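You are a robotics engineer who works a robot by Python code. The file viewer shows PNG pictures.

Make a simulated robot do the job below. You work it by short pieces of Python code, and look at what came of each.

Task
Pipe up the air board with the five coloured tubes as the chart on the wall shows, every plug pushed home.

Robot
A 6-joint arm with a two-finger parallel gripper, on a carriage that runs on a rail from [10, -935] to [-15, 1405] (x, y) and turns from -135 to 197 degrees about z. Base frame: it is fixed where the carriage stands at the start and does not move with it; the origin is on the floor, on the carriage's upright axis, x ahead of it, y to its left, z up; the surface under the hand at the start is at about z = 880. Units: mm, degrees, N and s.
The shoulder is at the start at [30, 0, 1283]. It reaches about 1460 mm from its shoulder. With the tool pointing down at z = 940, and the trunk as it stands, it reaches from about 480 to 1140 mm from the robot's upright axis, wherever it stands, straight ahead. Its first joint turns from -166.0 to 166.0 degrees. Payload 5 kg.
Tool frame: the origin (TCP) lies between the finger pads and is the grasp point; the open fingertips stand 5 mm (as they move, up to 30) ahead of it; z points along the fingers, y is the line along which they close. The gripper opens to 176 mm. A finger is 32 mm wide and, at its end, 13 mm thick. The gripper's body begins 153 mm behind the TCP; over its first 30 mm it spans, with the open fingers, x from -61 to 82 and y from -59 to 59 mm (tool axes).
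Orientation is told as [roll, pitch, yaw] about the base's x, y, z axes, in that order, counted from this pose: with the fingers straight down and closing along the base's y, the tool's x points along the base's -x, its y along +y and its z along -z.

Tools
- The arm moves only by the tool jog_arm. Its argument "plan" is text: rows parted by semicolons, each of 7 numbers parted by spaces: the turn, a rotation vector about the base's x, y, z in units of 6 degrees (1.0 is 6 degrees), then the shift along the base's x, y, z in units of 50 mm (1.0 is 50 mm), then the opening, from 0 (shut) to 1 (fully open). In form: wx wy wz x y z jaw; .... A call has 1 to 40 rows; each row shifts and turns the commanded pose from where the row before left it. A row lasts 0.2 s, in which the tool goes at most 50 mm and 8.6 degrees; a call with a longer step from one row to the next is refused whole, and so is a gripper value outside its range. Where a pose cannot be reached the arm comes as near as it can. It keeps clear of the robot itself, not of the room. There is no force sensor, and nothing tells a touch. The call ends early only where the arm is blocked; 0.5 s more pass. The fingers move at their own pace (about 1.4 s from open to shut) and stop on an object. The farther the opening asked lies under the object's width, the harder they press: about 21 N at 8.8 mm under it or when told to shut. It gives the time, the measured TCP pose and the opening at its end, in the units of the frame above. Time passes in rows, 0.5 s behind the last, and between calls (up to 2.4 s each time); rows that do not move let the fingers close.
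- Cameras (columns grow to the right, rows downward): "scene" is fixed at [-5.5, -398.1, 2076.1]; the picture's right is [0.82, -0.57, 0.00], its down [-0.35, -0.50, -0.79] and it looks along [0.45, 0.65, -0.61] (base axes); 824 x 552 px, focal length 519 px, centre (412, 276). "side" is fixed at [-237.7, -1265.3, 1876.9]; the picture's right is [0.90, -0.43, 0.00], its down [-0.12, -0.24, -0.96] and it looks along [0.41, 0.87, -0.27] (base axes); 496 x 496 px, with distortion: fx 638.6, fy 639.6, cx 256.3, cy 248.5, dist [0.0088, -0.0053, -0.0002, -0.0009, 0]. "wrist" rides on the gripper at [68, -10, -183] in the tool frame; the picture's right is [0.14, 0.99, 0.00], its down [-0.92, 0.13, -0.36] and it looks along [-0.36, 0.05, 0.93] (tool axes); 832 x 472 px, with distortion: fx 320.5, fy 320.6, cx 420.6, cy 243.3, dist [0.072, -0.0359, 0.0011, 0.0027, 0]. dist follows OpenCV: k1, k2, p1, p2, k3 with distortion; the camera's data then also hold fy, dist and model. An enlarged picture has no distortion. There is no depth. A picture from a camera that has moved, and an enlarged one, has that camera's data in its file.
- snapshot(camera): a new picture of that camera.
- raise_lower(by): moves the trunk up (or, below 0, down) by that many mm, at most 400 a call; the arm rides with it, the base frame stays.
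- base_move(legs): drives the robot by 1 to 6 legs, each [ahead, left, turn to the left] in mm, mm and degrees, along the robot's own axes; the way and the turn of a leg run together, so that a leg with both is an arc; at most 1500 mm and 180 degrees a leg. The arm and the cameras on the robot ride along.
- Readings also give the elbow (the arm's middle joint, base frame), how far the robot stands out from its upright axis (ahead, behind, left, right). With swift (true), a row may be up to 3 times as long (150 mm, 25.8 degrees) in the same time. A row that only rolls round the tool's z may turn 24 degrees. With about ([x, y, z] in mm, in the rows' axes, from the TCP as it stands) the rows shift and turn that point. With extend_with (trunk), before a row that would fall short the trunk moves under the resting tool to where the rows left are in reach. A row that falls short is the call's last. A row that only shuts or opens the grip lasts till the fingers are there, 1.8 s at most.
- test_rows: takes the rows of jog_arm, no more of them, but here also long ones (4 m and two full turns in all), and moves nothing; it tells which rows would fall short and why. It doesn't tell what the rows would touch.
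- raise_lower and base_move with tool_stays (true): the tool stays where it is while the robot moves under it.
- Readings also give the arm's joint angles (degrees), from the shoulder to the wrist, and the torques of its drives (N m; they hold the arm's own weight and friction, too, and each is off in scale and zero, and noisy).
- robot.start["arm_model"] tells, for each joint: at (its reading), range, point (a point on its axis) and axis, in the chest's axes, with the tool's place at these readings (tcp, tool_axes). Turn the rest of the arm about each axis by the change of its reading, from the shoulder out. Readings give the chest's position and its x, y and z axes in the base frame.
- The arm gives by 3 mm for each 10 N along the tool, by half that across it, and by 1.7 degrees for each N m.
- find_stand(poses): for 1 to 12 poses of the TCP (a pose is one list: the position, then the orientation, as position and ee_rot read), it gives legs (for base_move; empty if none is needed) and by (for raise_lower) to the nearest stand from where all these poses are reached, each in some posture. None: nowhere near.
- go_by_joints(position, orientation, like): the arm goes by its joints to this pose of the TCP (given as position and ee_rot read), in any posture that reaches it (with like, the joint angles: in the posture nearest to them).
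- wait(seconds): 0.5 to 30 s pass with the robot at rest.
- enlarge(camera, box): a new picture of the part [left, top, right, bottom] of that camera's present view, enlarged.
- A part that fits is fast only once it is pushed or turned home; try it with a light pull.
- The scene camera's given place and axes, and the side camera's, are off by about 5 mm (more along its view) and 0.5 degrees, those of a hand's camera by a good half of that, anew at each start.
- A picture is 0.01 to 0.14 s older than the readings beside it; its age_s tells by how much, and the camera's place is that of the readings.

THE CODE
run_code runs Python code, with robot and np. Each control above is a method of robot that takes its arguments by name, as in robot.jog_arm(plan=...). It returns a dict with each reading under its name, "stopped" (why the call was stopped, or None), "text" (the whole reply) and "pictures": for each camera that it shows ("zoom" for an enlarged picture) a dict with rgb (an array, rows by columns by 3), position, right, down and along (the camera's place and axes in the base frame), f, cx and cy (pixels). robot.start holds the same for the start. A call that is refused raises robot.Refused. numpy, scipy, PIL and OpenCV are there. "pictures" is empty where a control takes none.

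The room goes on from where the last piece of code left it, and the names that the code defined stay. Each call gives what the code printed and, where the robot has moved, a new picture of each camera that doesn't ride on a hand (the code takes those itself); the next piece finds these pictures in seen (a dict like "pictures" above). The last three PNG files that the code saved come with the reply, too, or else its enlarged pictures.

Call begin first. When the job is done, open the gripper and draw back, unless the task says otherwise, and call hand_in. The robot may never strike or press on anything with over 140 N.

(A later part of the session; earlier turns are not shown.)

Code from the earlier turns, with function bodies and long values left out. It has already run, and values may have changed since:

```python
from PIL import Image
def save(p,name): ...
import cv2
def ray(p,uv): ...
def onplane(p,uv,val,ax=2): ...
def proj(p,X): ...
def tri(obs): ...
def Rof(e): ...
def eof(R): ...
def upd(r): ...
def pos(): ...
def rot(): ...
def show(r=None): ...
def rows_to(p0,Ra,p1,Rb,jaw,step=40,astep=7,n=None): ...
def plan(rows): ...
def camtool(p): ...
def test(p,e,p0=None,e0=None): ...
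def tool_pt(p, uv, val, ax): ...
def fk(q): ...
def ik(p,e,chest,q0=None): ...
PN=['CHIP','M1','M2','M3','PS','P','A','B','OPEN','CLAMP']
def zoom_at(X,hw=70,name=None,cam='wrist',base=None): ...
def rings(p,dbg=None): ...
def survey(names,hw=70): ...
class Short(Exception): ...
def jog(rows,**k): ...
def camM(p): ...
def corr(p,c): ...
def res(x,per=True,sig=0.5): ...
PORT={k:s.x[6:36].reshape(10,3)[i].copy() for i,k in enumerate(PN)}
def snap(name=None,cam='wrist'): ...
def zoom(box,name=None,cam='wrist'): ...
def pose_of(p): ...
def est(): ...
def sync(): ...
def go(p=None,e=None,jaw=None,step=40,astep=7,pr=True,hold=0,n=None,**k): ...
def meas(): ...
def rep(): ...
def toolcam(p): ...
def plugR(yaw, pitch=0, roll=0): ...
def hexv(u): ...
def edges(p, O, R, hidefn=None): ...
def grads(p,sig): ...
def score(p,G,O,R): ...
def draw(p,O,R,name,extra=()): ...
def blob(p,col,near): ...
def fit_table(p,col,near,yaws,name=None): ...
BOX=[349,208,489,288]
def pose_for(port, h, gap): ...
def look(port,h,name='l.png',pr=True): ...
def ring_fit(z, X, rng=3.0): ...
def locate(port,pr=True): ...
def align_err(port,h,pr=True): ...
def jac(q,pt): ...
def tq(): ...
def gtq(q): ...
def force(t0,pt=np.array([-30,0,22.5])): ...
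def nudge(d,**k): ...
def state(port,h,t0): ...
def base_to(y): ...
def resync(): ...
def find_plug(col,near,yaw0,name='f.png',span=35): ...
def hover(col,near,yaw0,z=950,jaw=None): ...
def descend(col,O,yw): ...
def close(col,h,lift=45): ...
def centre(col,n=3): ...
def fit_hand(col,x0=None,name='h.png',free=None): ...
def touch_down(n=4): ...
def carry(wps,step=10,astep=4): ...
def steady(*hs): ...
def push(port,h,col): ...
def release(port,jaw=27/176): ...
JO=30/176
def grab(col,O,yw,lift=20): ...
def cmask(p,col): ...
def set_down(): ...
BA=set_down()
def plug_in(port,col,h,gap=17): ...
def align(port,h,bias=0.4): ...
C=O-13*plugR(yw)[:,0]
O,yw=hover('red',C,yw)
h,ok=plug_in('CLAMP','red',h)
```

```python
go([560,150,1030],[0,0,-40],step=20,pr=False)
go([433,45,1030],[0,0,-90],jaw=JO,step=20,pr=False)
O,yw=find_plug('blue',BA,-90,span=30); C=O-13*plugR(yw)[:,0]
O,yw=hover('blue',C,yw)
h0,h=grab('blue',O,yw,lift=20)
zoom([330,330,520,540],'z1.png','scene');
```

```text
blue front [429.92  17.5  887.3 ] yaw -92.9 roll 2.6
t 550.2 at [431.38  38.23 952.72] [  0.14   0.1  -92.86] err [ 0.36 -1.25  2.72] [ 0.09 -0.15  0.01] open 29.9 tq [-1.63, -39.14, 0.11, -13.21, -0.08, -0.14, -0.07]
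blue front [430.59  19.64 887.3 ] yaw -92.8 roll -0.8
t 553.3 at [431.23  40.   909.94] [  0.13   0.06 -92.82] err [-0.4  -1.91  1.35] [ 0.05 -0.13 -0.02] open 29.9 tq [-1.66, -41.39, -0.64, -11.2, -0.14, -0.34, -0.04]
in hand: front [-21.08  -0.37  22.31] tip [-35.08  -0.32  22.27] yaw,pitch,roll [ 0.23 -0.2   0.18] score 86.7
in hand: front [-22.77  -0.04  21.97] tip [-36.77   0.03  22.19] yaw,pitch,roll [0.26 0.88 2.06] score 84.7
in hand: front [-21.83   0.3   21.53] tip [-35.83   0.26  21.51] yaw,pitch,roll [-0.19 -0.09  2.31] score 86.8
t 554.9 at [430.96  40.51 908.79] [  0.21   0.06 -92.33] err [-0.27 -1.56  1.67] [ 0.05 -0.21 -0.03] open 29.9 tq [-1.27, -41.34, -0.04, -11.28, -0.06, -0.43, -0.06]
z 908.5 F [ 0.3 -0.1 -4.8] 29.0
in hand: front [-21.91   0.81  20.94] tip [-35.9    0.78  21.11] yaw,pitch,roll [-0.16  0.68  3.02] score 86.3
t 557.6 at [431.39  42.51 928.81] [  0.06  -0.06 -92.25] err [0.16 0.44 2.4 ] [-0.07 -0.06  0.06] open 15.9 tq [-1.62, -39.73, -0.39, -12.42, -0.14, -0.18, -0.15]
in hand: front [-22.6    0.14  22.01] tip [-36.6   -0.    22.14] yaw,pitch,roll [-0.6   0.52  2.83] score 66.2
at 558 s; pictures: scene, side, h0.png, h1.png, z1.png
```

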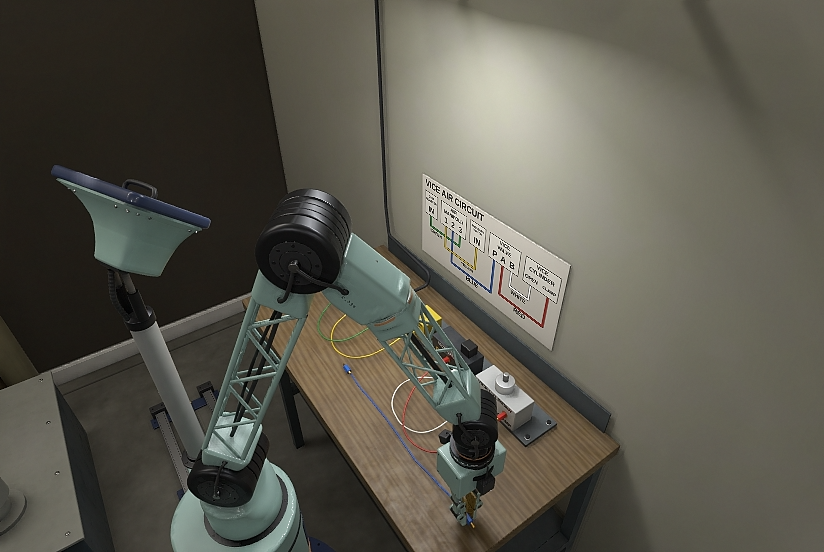

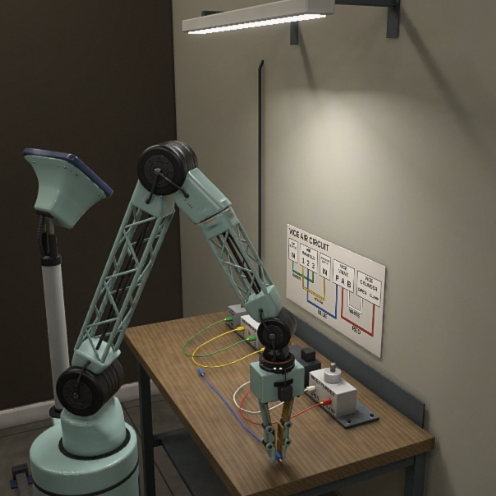

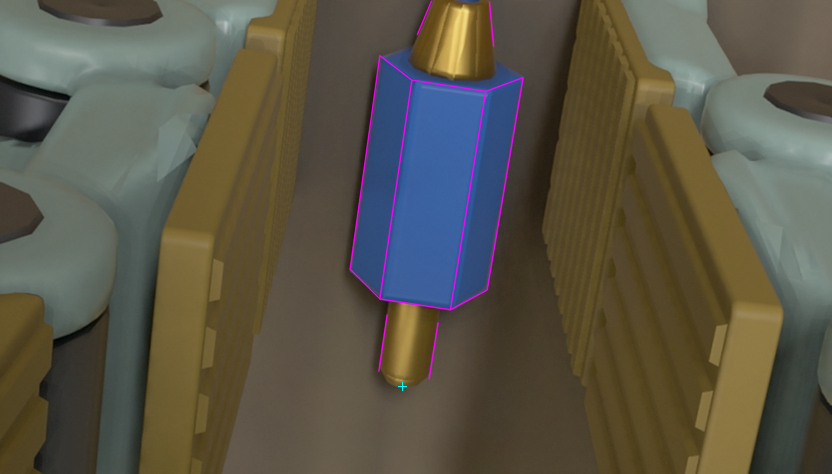

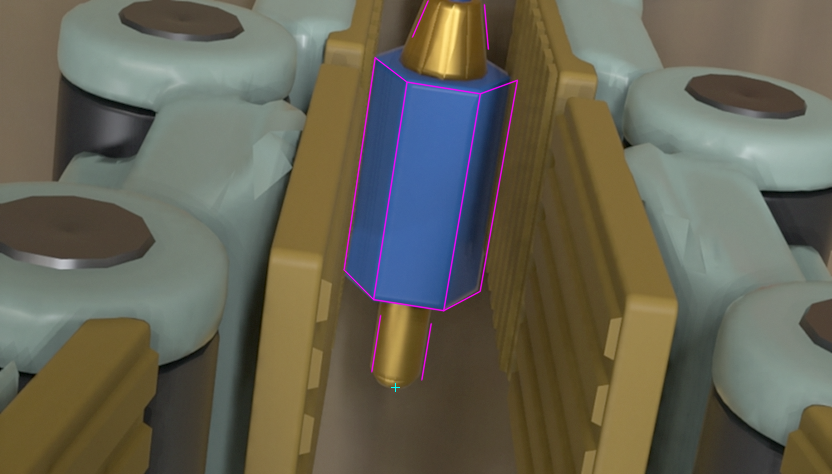

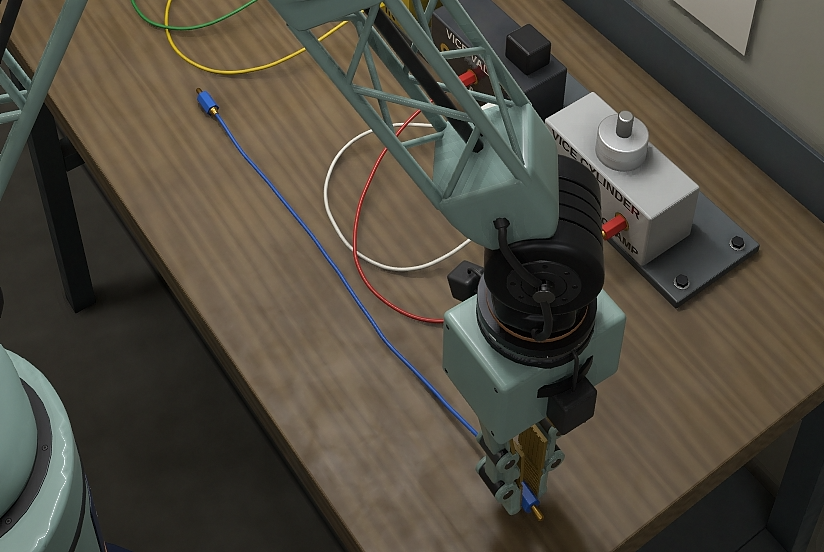

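```python
carry([([438,60,1000],-88),([490,170,1090],-60),([570,320,1110],-25),([620,450,1050],0),([625,481,990],0)])
snap('w.png'); zoom([320,320,500,470],'z1.png','scene');
```

```text
[438, 60, 1000] -88 open 15.9
[490, 170, 1090] -60 open 15.9
[570, 320, 1110] -25 open 15.9
[620, 450, 1050] 0 open 15.9
[625, 481, 990] 0 open 15.9
at 573 s; pictures: scene, side, w.png, z1.png
```

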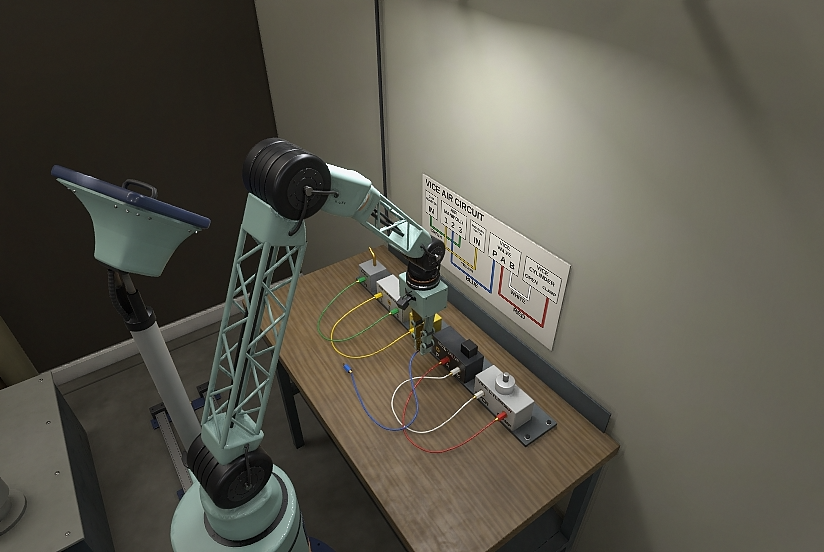

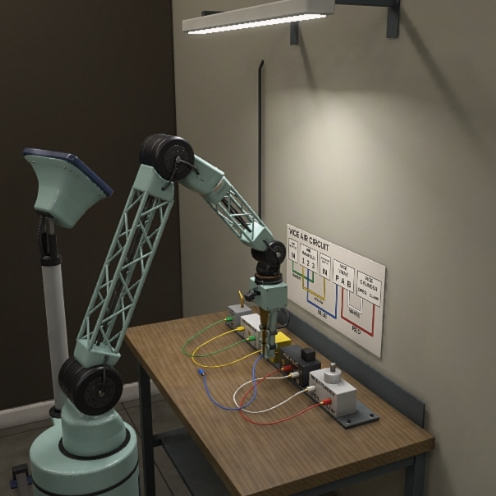

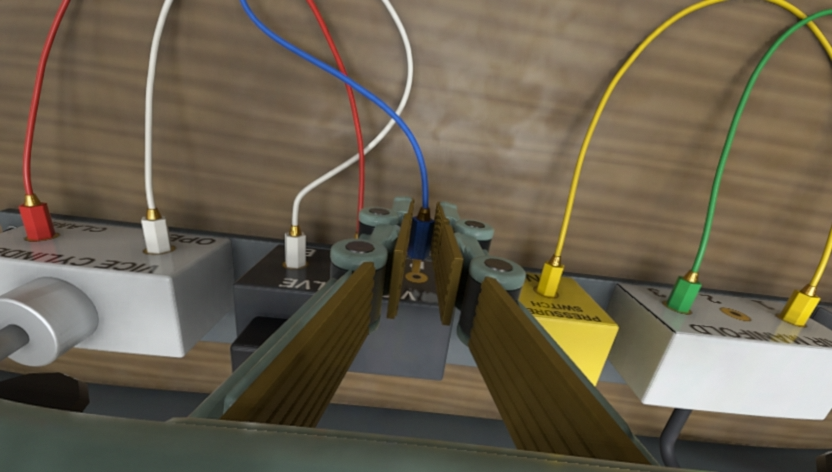

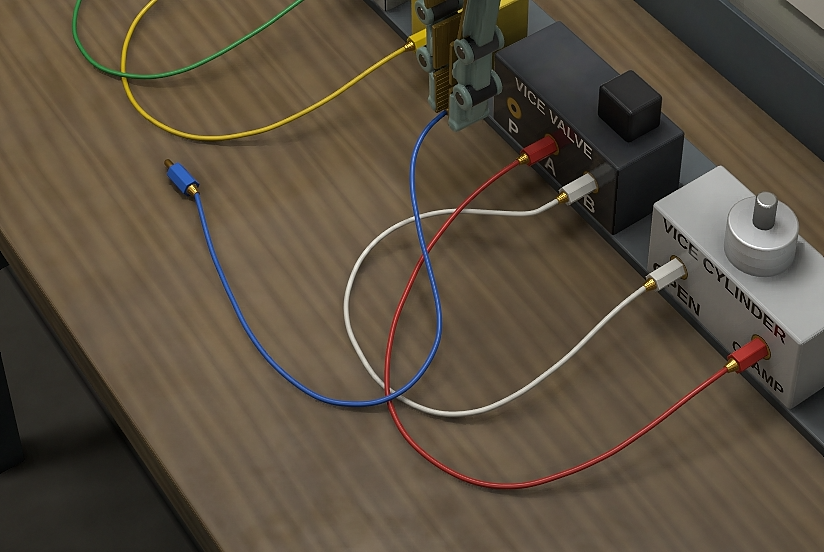

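```python
h,ok=plug_in('P','blue',h)
if ok: release('P'); zoom([320,320,500,470],'z1.png','scene')
```

```text
t 574.5 at [625.07 479.05 954.39] [0.12 0.16 0.21] err [-1.63 -1.95  1.73] [ 0.12  0.16 -0.36] open 15.9 tq [-1.71, -46.57, -0.86, -13.93, -0.13, -0.3, -0.04]
in hand: front [-22.7    0.05  22.63] tip [-36.7   -0.01  22.64] yaw,pitch,roll [-0.21  0.04  0.98] score 74.7
ports used ['P'] res [-0.1 -0.1] vision-readings [-0.47 -0.27 -0.26]
tip - port (along, left, up) [-19.15  -2.39   1.1 ] axis deg [-0.36 -0.19] TCP-cmd [-2.1  -2.22  1.47]
ports used [] res [] vision-readings [0. 0. 0.]
tip - port (along, left, up) [-8.42  0.3   0.5 ] axis deg [-0.36 -0.04] TCP-cmd [-2.59 -1.85  1.33]
tip [-1.19  0.62 -0.25] F [-0.4 -0.2  0.9] P-cmd [-3.24 -1.53  0.65] e [-0.03  0.14  0.16] open 15.9
tip [1.31 0.18 0.01] F [-0.3 -0.3  1.2] P-cmd [-2.71 -2.04  0.96] e [0.07 0.22 0.21] open 15.9
tip [2.67 0.02 0.46] F [-0.  -0.5  1.4] P-cmd [-3.42 -2.18  1.28] e [-0.01  0.03  0.22] open 15.9
tip [ 5.37 -0.   -0.9 ] F [ 1.7 -2.4  2.5] P-cmd [-2.57 -2.28  0.16] e [0.13 0.39 0.27] open 15.9
tip [ 6.01  0.39 -0.93] F [ 2.7 -2.3  1.7] P-cmd [-3.97 -1.97  0.07] e [0.17 0.29 0.36] open 15.9
tip [ 7.67  0.35 -1.89] F [ 2.1 -2.9  2.2] P-cmd [-4.31 -2.1  -0.89] e [0.23 0.3  0.47] open 15.9
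tip [ 8.86  0.1  -1.03] F [ 5.1 -2.8  1.3] P-cmd [-5.13 -2.22 -0.04] e [0.04 0.29 0.36] open 15.9
tip [ 9.75  0.   -1.06] F [ 9.3 -4.8  0.5] P-cmd [-6.15 -2.42  0.07] e [0.18 0.5  0.41] open 15.9
tip [11.95  0.08 -1.27] F [ 8.6 -2.3  1.9] P-cmd [-5.9  -2.2  -0.05] e [-0.03  0.64  0.31] open 15.9
tip [14.35 -0.06 -1.55] F [ 8.7 -3.3  1.6] P-cmd [-5.56 -2.5  -0.42] e [0.15 0.5  0.46] open 15.9
tip [14.28  0.33 -1.53] F [ 8.6 -2.8  2.1] P-cmd [-7.11 -2.03 -0.37] e [0.07 0.54 0.37] open 15.9
tip [13.66  0.59 -1.86] F [14.2 -1.6  3. ] P-cmd [-9.1 -1.8 -0.5] e [-0.01  0.86  0.42] open 15.9
tip [13.74  0.76 -2.14] F [18.8 -0.5  2.4] P-cmd [-10.46  -1.56  -0.68] e [0.02 1.02 0.28] open 15.9
in hand: front [-22.78   0.06  22.83] tip [-36.78   0.09  22.95] yaw,pitch,roll [0.12 0.48 1.42] score 73.5
tip depth with refit [13.86  0.86 -2.7 ]
ok False
at 586 s; pictures: scene, side, l.png, h1.png
```

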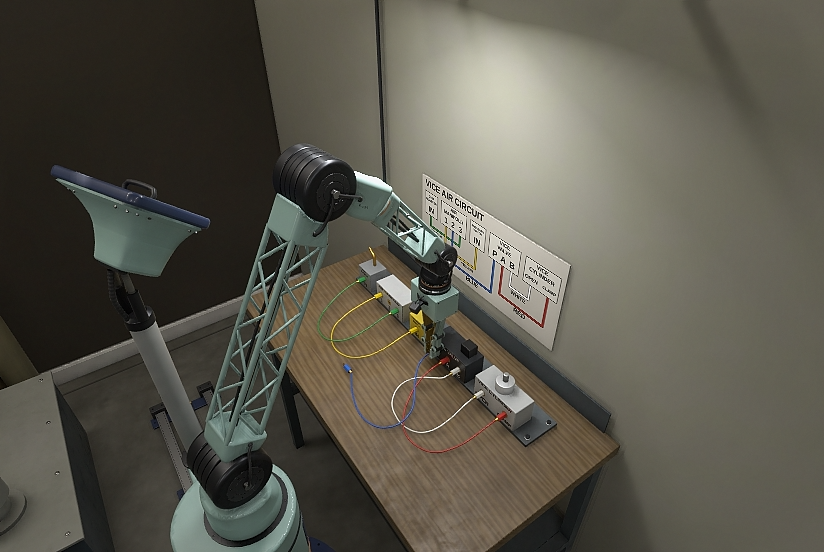

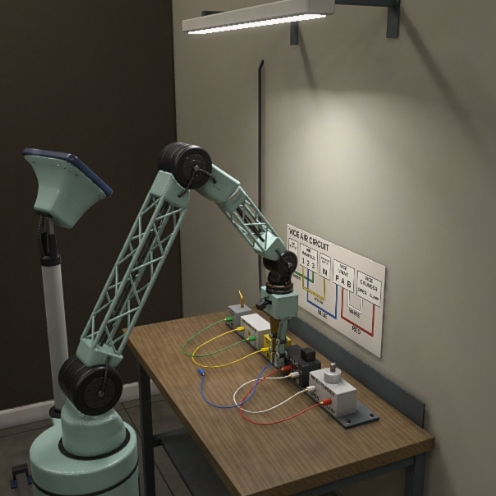

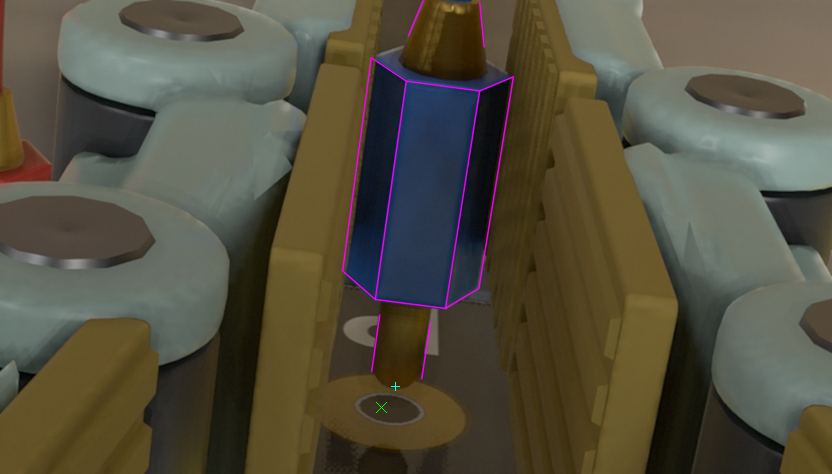

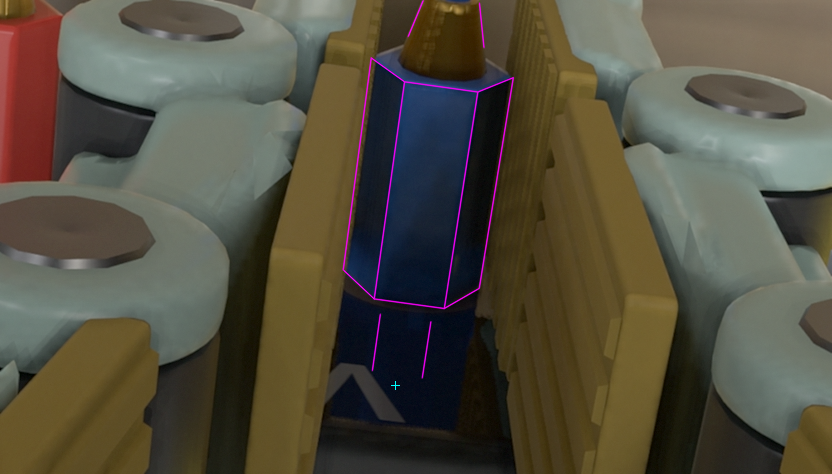

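```python
z0=zoom(BOX); t1=tq()
nudge([1.2,0,0]); print(force(t1)); z1=zoom(BOX,'p1.png')
nudge([-1.2,0,0]); release('P')
go([560,520,1040],[0,0,40],step=20,pr=False)
base_to(830)
print(test([423,593,909],[0,0,95]))
go([425,595,1030],[0,0,95],jaw=JO,step=20,pr=False)
O,yw=find_plug('blue',(425,602),95,span=35); C=O-13*plugR(yw)[:,0]
```

```text
[ 1.97 -1.97 -2.21]
base [-8.7, 832.4, -0.1]
every row is in reach
blue front [433.52 619.4  887.3 ] yaw 93.4 roll 2.3
at 604 s; pictures: scene, side, p1.png, r0.png, f.png
```

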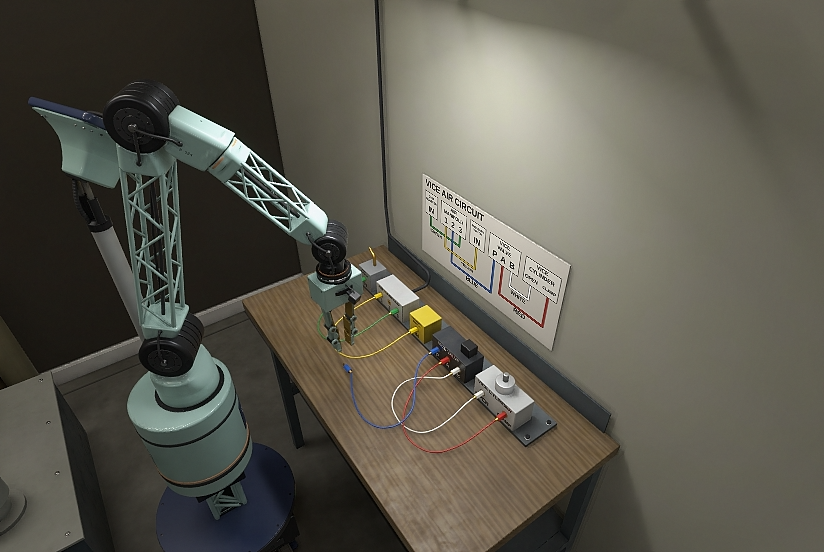

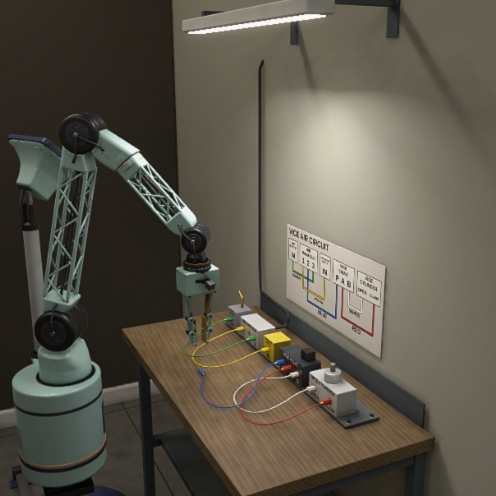

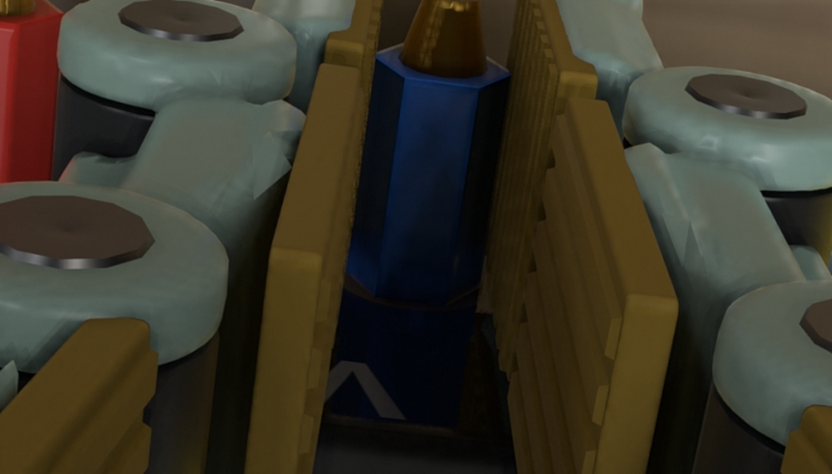

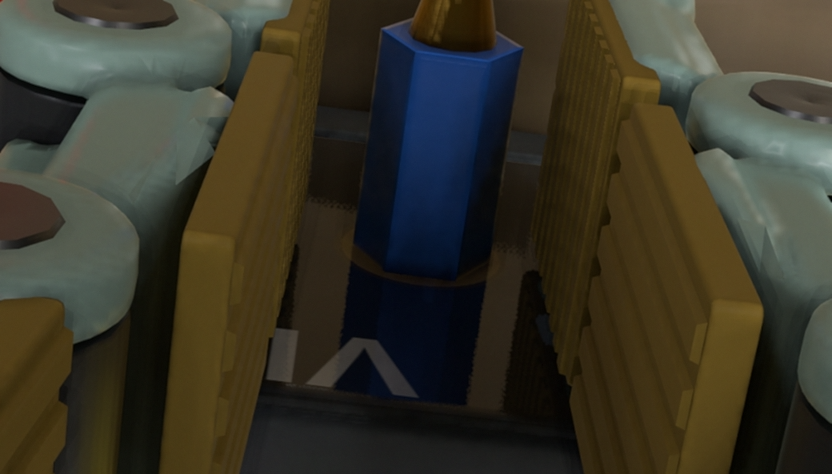

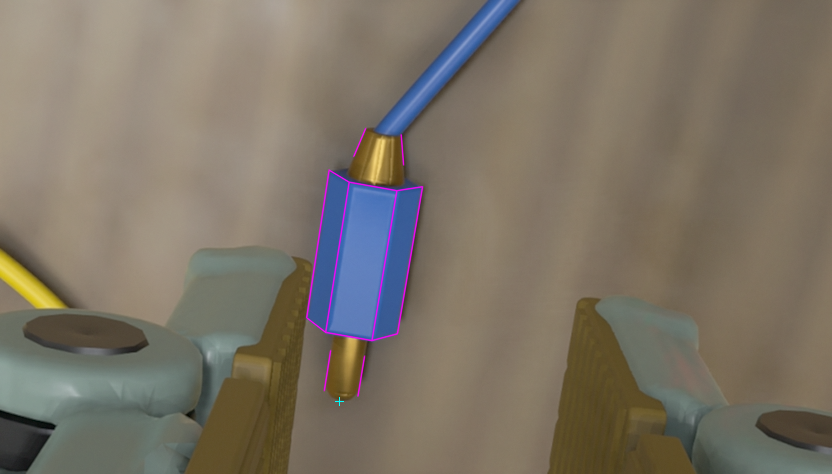

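```python
O,yw=hover('blue',C,yw)
h0,h=grab('blue',O,yw,lift=20)
carry([([438,600,1000],85),([490,660,1040],55),([570,740,1040],20),([623,752,1000],0)])
snap('w.png'); zoom([300,270,480,440],'z1.png','scene');
```

```text
t 606.8 at [434.57 597.02 949.62] [-0.   -0.21 93.47] err [-0.24 -0.42 -0.38] [0.21 0.01 0.11] open 29.6 tq [-1.43, -35.21, -0.04, -12.02, -0.1, -0.35, -0.03]
blue front [433.05 619.26 887.3 ] yaw 93.4 roll 3.7
t 609.9 at [435.28 597.87 909.79] [ 0.03 -0.22 93.48] err [1.08 0.33 0.3 ] [0.22 0.05 0.06] open 29.6 tq [-1.65, -37.54, -0.73, -10.17, -0.15, -0.3, -0.03]
in hand: front [-21.54   0.8   21.39] tip [-35.54   0.74  21.14] yaw,pitch,roll [-0.21 -1.03  2.53] score 81.6
in hand: front [-22.34   0.22  21.92] tip [-36.34   0.21  21.92] yaw,pitch,roll [-0.02 -0.03  3.08] score 80.4
in hand: front [-22.11  -0.51  21.85] tip [-36.11  -0.51  21.78] yaw,pitch,roll [-0.01 -0.28  3.23] score 80.5
in hand: front [-22.25  -0.41  22.4 ] tip [-36.25  -0.38  22.44] yaw,pitch,roll [0.14 0.14 3.47] score 78.1
t 612.2 at [433.77 597.98 909.46] [ 0.01 -0.12 93.53] err [0.08 0.48 1.61] [0.12 0.01 0.35] open 29.0 tq [-1.76, -36.5, -0.62, -9.33, 0.01, -0.06, -0.06]
z 909.5 F [ 2.1 -2.  -2.8] 29.0
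in hand: front [-21.94  -0.43  21.2 ] tip [-35.94  -0.49  21.17] yaw,pitch,roll [-0.25 -0.12  2.84] score 80.9
t 615.2 at [434.13 596.22 928.51] [ 0.13 -0.13 93.51] err [ 0.43 -1.28  1.36] [0.12 0.13 0.33] open 16.3 tq [-1.79, -36.04, -0.55, -11.26, -0.04, -0.41, -0.05]
in hand: front [-22.45  -0.02  21.68] tip [-36.45   0.02  21.68] yaw,pitch,roll [ 0.17  0.01 21.92] score 69.3
[438, 600, 1000] 85 open 15.4
[490, 660, 1040] 55 open 16.2
[570, 740, 1040] 20 open 16.2
[623, 752, 1000] 0 open 16.2
at 624 s; pictures: scene, side, h1.png, w.png, z1.png
```

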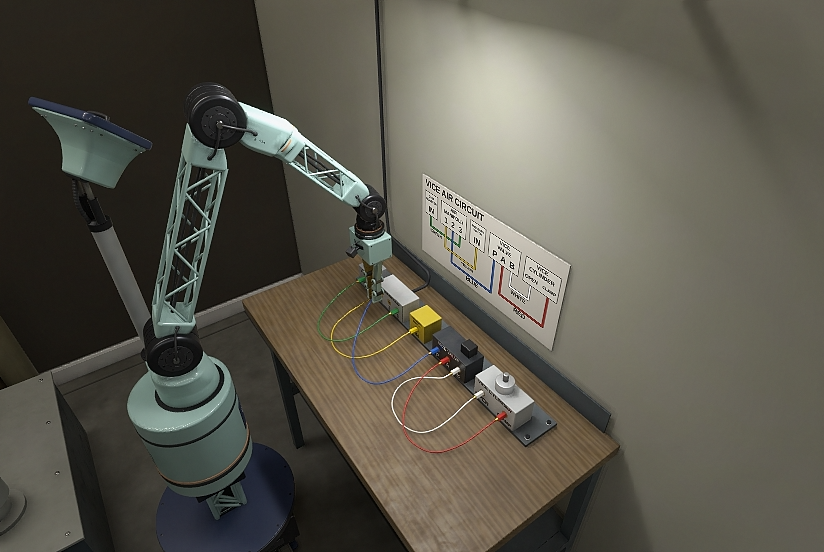

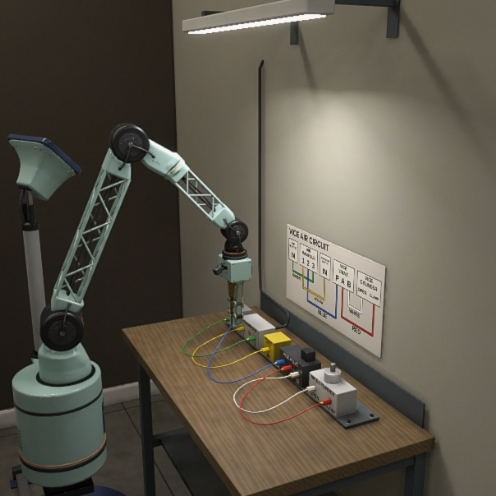

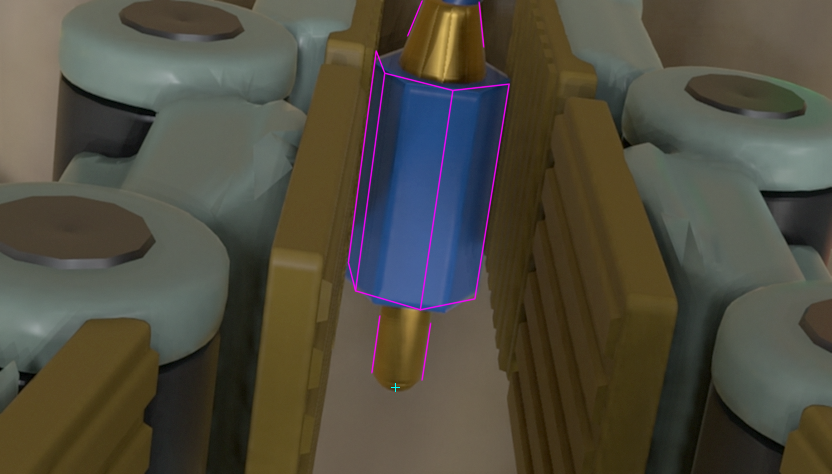

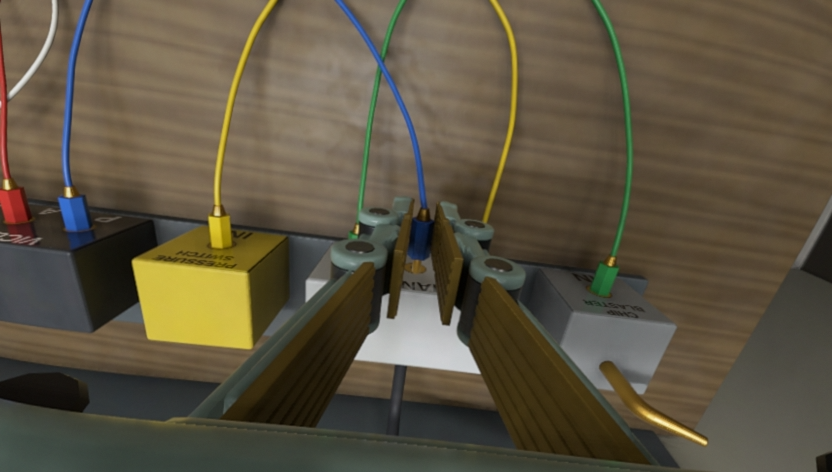

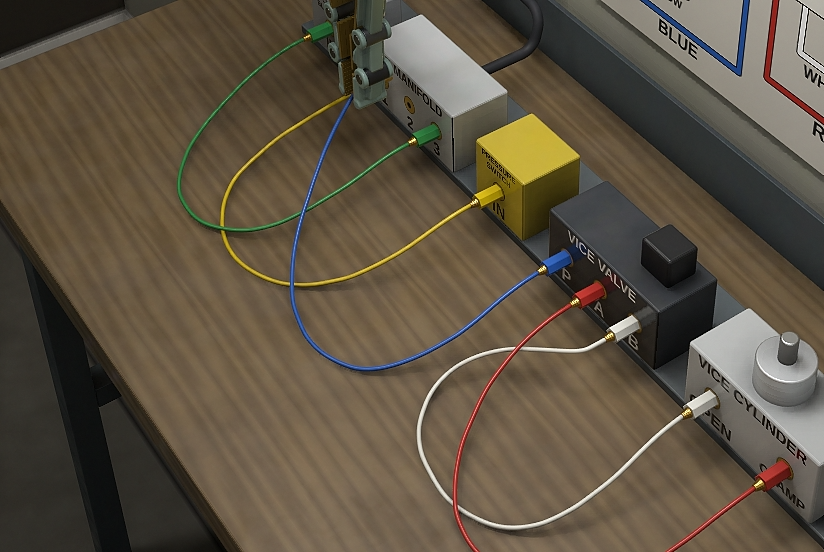

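```python
h,ok=plug_in('M2','blue',h)
```

```text
t 626.2 at [624.66 752.16 951.84] [-0.13 -0.26  0.39] err [0.37 0.48 0.14] [-0.12 -0.26 -0.18] open 16.2 tq [-0.73, -46.58, -0.55, -14.2, -0.01, -0.38, -0.13]
in hand: front [-22.87   0.26  21.95] tip [-36.87   0.3   21.93] yaw,pitch,roll [ 0.18 -0.1   1.82] score 76.7
ports used ['M2'] res [0.1 0.1] vision-readings [0.26 0.58 0.16]
tip - port (along, left, up) [-16.05   1.04   0.36] axis deg [-0.17  0.27] TCP-cmd [0.62 1.05 0.3 ]
ports used ['M2'] res [ 0.1 -0. ] vision-readings [-0.2   0.57 -0.07]
tip - port (along, left, up) [-7.79 -0.41 -0.1 ] axis deg [-0.2   0.21] TCP-cmd [ 0.86  0.63 -0.14]
tip [-0.72 -0.24 -0.28] F [-0.2 -0.   0.4] P-cmd [ 0.67  0.81 -0.28] e [-0.12 -0.13  0.41] open 16.2
tip [ 0.03  0.13 -0.65] F [-0.2  0.4  0.2] P-cmd [-0.63  1.11 -0.73] e [-0.06 -0.26  0.47] open 16.2
tip [ 2.54 -0.8  -0.59] F [-0.   0.2  0.6] P-cmd [-0.07  0.25 -0.58] e [-0.1  -0.12  0.38] open 16.2
tip [ 3.36 -0.07 -0.78] F [ 1.7 -2.2  0.7] P-cmd [-1.22  0.97 -0.73] e [-0.11 -0.06  0.39] open 16.2
tip [ 5.68  0.35 -0.04] F [ 3.7 -1.3  1.6] P-cmd [-0.91  1.31 -0.01] e [-0.05 -0.09  0.49] open 16.2
tip [ 8.27 -0.15  0.01] F [ 3.9 -2.1  2.3] P-cmd [-0.31  0.8   0.06] e [-0.03 -0.06  0.5 ] open 16.2
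tip [ 9.49  0.19 -0.48] F [8.  1.4 4.9] P-cmd [-0.95  1.25 -0.18] e [-0.06  0.34  0.33] open 16.2
tip [ 9.78 -0.26 -0.21] F [9.5 1.8 1.4] P-cmd [-2.71  0.75 -0.  ] e [-0.09  0.18  0.39] open 16.2
tip [12.94  0.25 -0.11] F [8.2 0.6 0.7] P-cmd [-1.59  1.36  0.04] e [-0.14  0.09  0.3 ] open 16.2
tip [13.63  0.09  0.38] F [ 8.7 -2.2  1.7] P-cmd [-2.35  0.97  0.6 ] e [0.11 0.21 0.48] open 16.2
tip [13.81 -0.98 -0.96] F [12.7 -0.1  2.1] P-cmd [-3.62 -0.01 -0.67] e [-0.19  0.31  0.52] open 16.2
tip [13.89 -1.   -1.  ] F [15.2  1.5  2.1] P-cmd [-5.03 -0.01 -0.69] e [-0.22  0.35  0.47] open 16.2
tip [15.06 -0.36 -1.24] F [21.4  1.3  1.7] P-cmd [-5.24  0.62 -0.71] e [-0.02  0.69  0.37] open 15.6
in hand: front [-22.64   0.33  21.98] tip [-36.64   0.45  21.74] yaw,pitch,roll [ 0.49 -1.    1.47] score 74.8
tip depth with refit [15.04 -0.06 -1.17]
ok True
at 637 s; pictures: scene, side, l.png, h1.png
```

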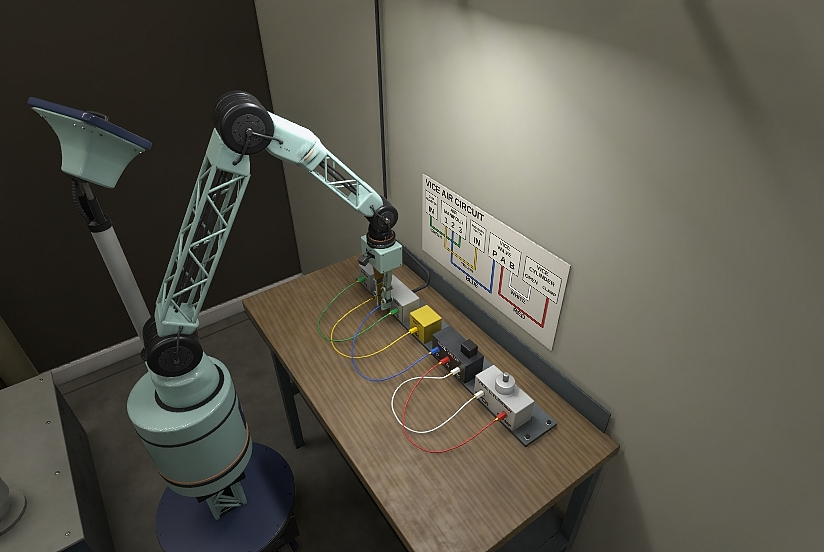

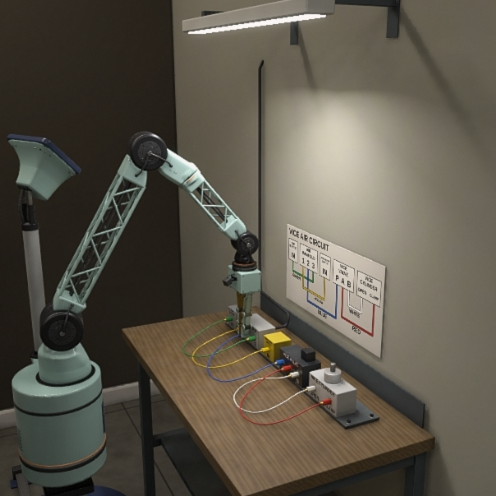

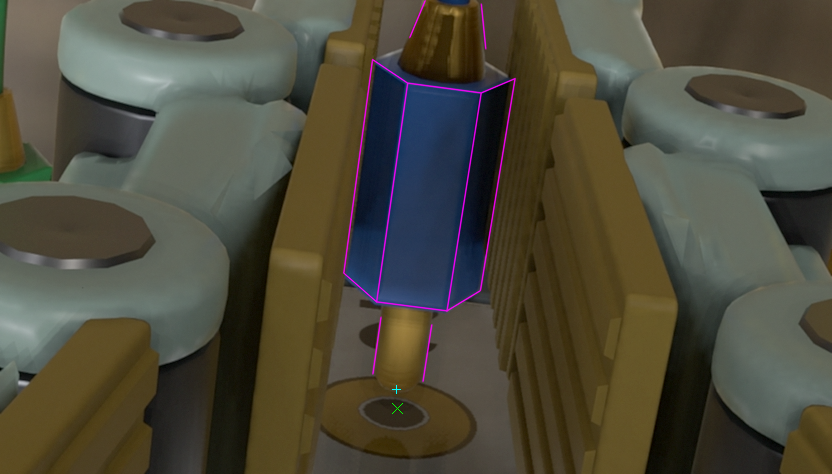

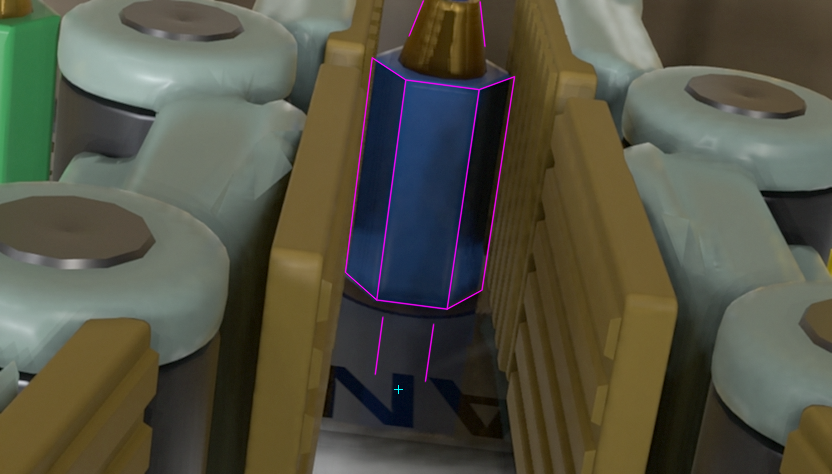

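```python
release('M2')
go([650,752,1110],[0,0,0],step=20,pr=False)
tiles={}
def inspect(names,y):
    go([730,y,1100],[0,0,0],step=20,hold=2,pr=False); b=snap()
    for k in names:
        z=zoom_at(PORT[k]-[12,0,0],69,base=b); c=proj(z,PORT[k]-[12,0,0]).astype(int)
        im=np.asarray(z['rgb']).astype(np.uint8); im=np.pad(im,((200,200),(200,200),(0,0)))
        t=im[c[1]+200-140:c[1]+200+120,c[0]+200-80:c[0]+200+80]; t=np.clip(255*(t/255.)**0.7,0,255).astype(np.uint8).copy()
        t=cv2.resize(t,None,fx=1.5,fy=1.5,interpolation=cv2.INTER_CUBIC)
        cv2.putText(t,k,(4,20),0,0.7,(255,255,255),2); tiles[k]=t
inspect(['CHIP'],915); inspect(['M1','M2','M3'],760); inspect(['PS'],600); inspect(['P','A','B'],440); inspect(['OPEN','CLAMP'],250)
Image.fromarray(np.hstack([tiles[k] for k in PN[:5]])).save('i1.png'); Image.fromarray(np.hstack([tiles[k] for k in PN[5:]])).save('i2.png')
```

```text
at 655 s; pictures: scene, side, r0.png, i1.png, i2.png
```

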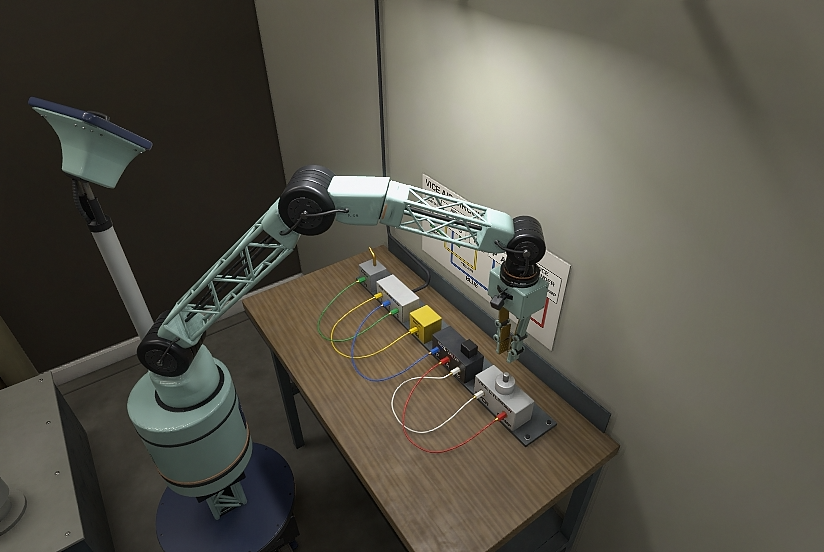

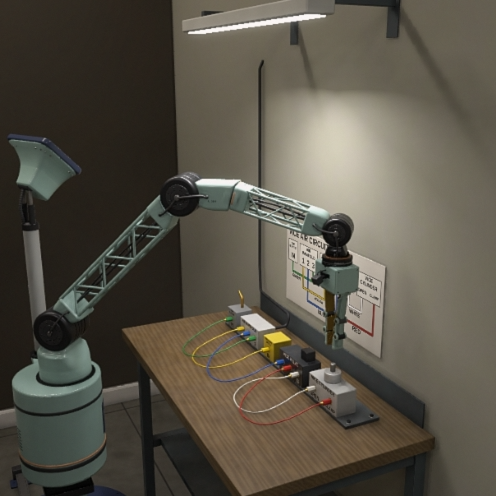

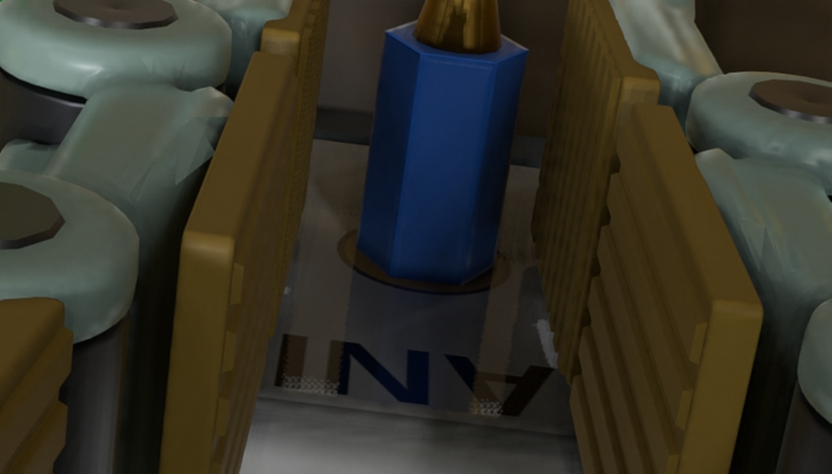

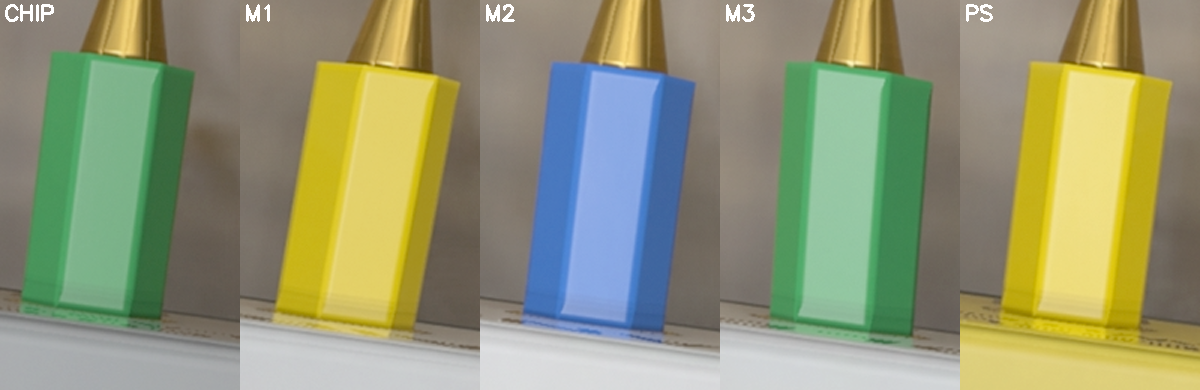

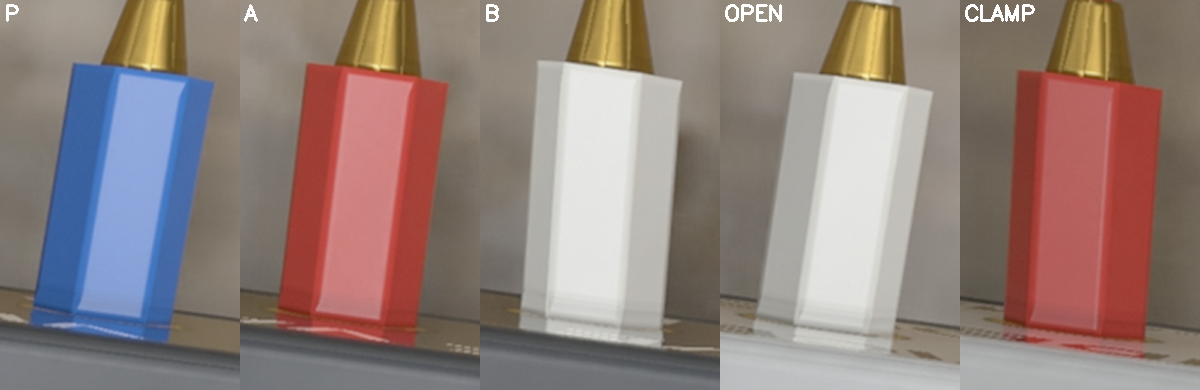

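```python
go([600,400,1200],[0,0,0],step=25,pr=False)
go([520,800,1300],[0,0,0],jaw=1.0,step=25,hold=3)
upd(robot.wait(seconds=3))
zoom([415,180,505,300],'c1.png','scene'); zoom([475,220,580,345],'c2.png','scene'); zoom([305,235,565,465],'b.png','scene');
```

```text
t 661.2 at [ 522.04  799.23 1300.06] [-0.12 -0.27 -0.24] err [ 2.04 -0.77  0.06] [-0.12 -0.27 -0.24] open 175.5 tq [-0.99, -25.84, -0.25, -20.92, -0.01, -0.25, -0.13]
at 664 s; pictures: scene, side, c1.png, c2.png, b.png
```

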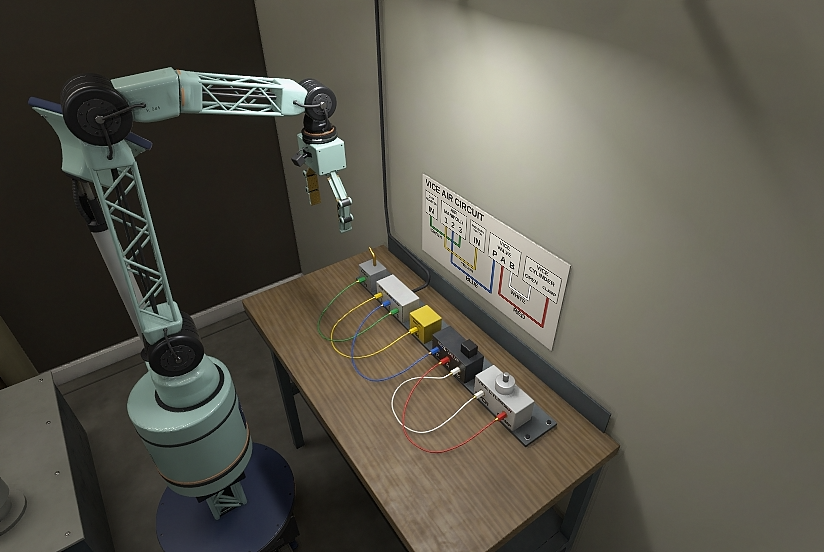

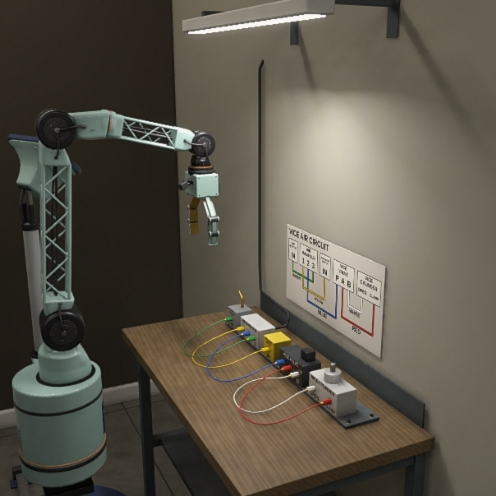

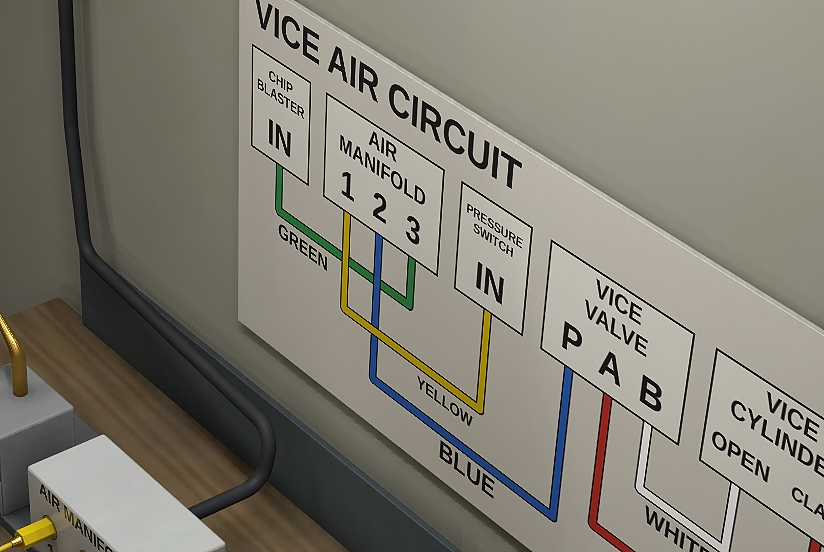

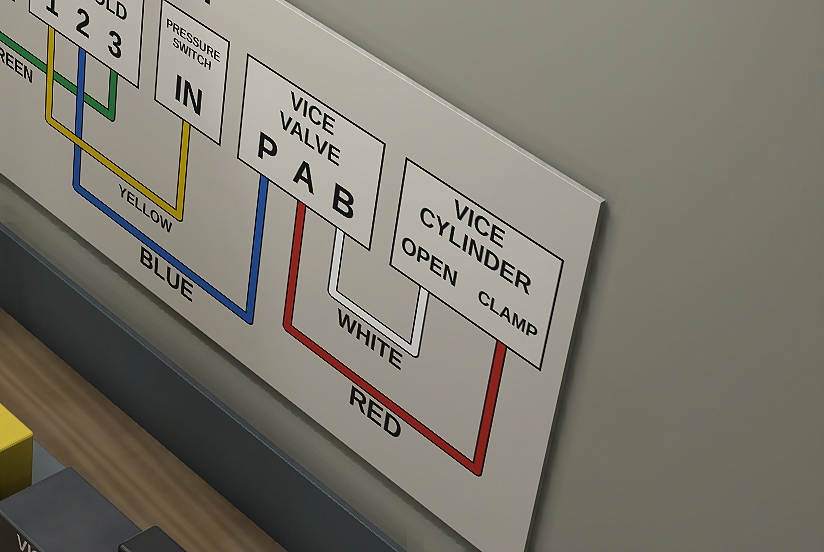

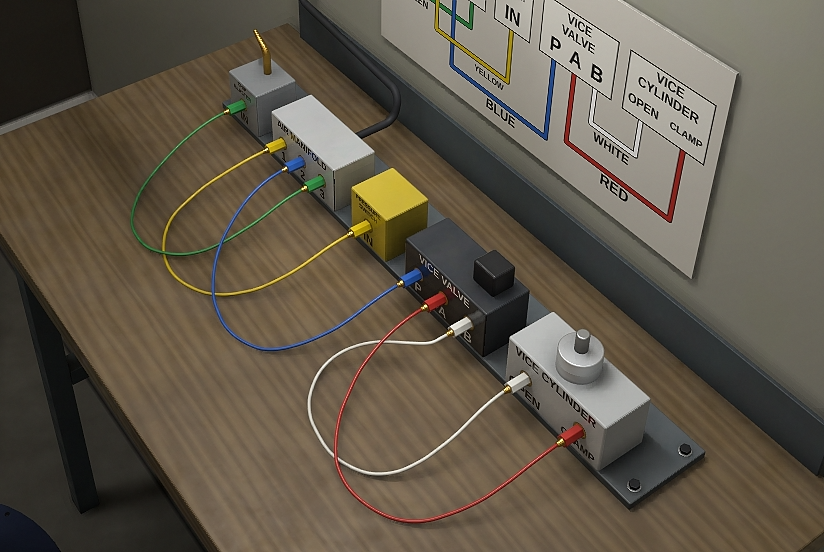

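Request:
hand_in()

```text
Handed in.
```

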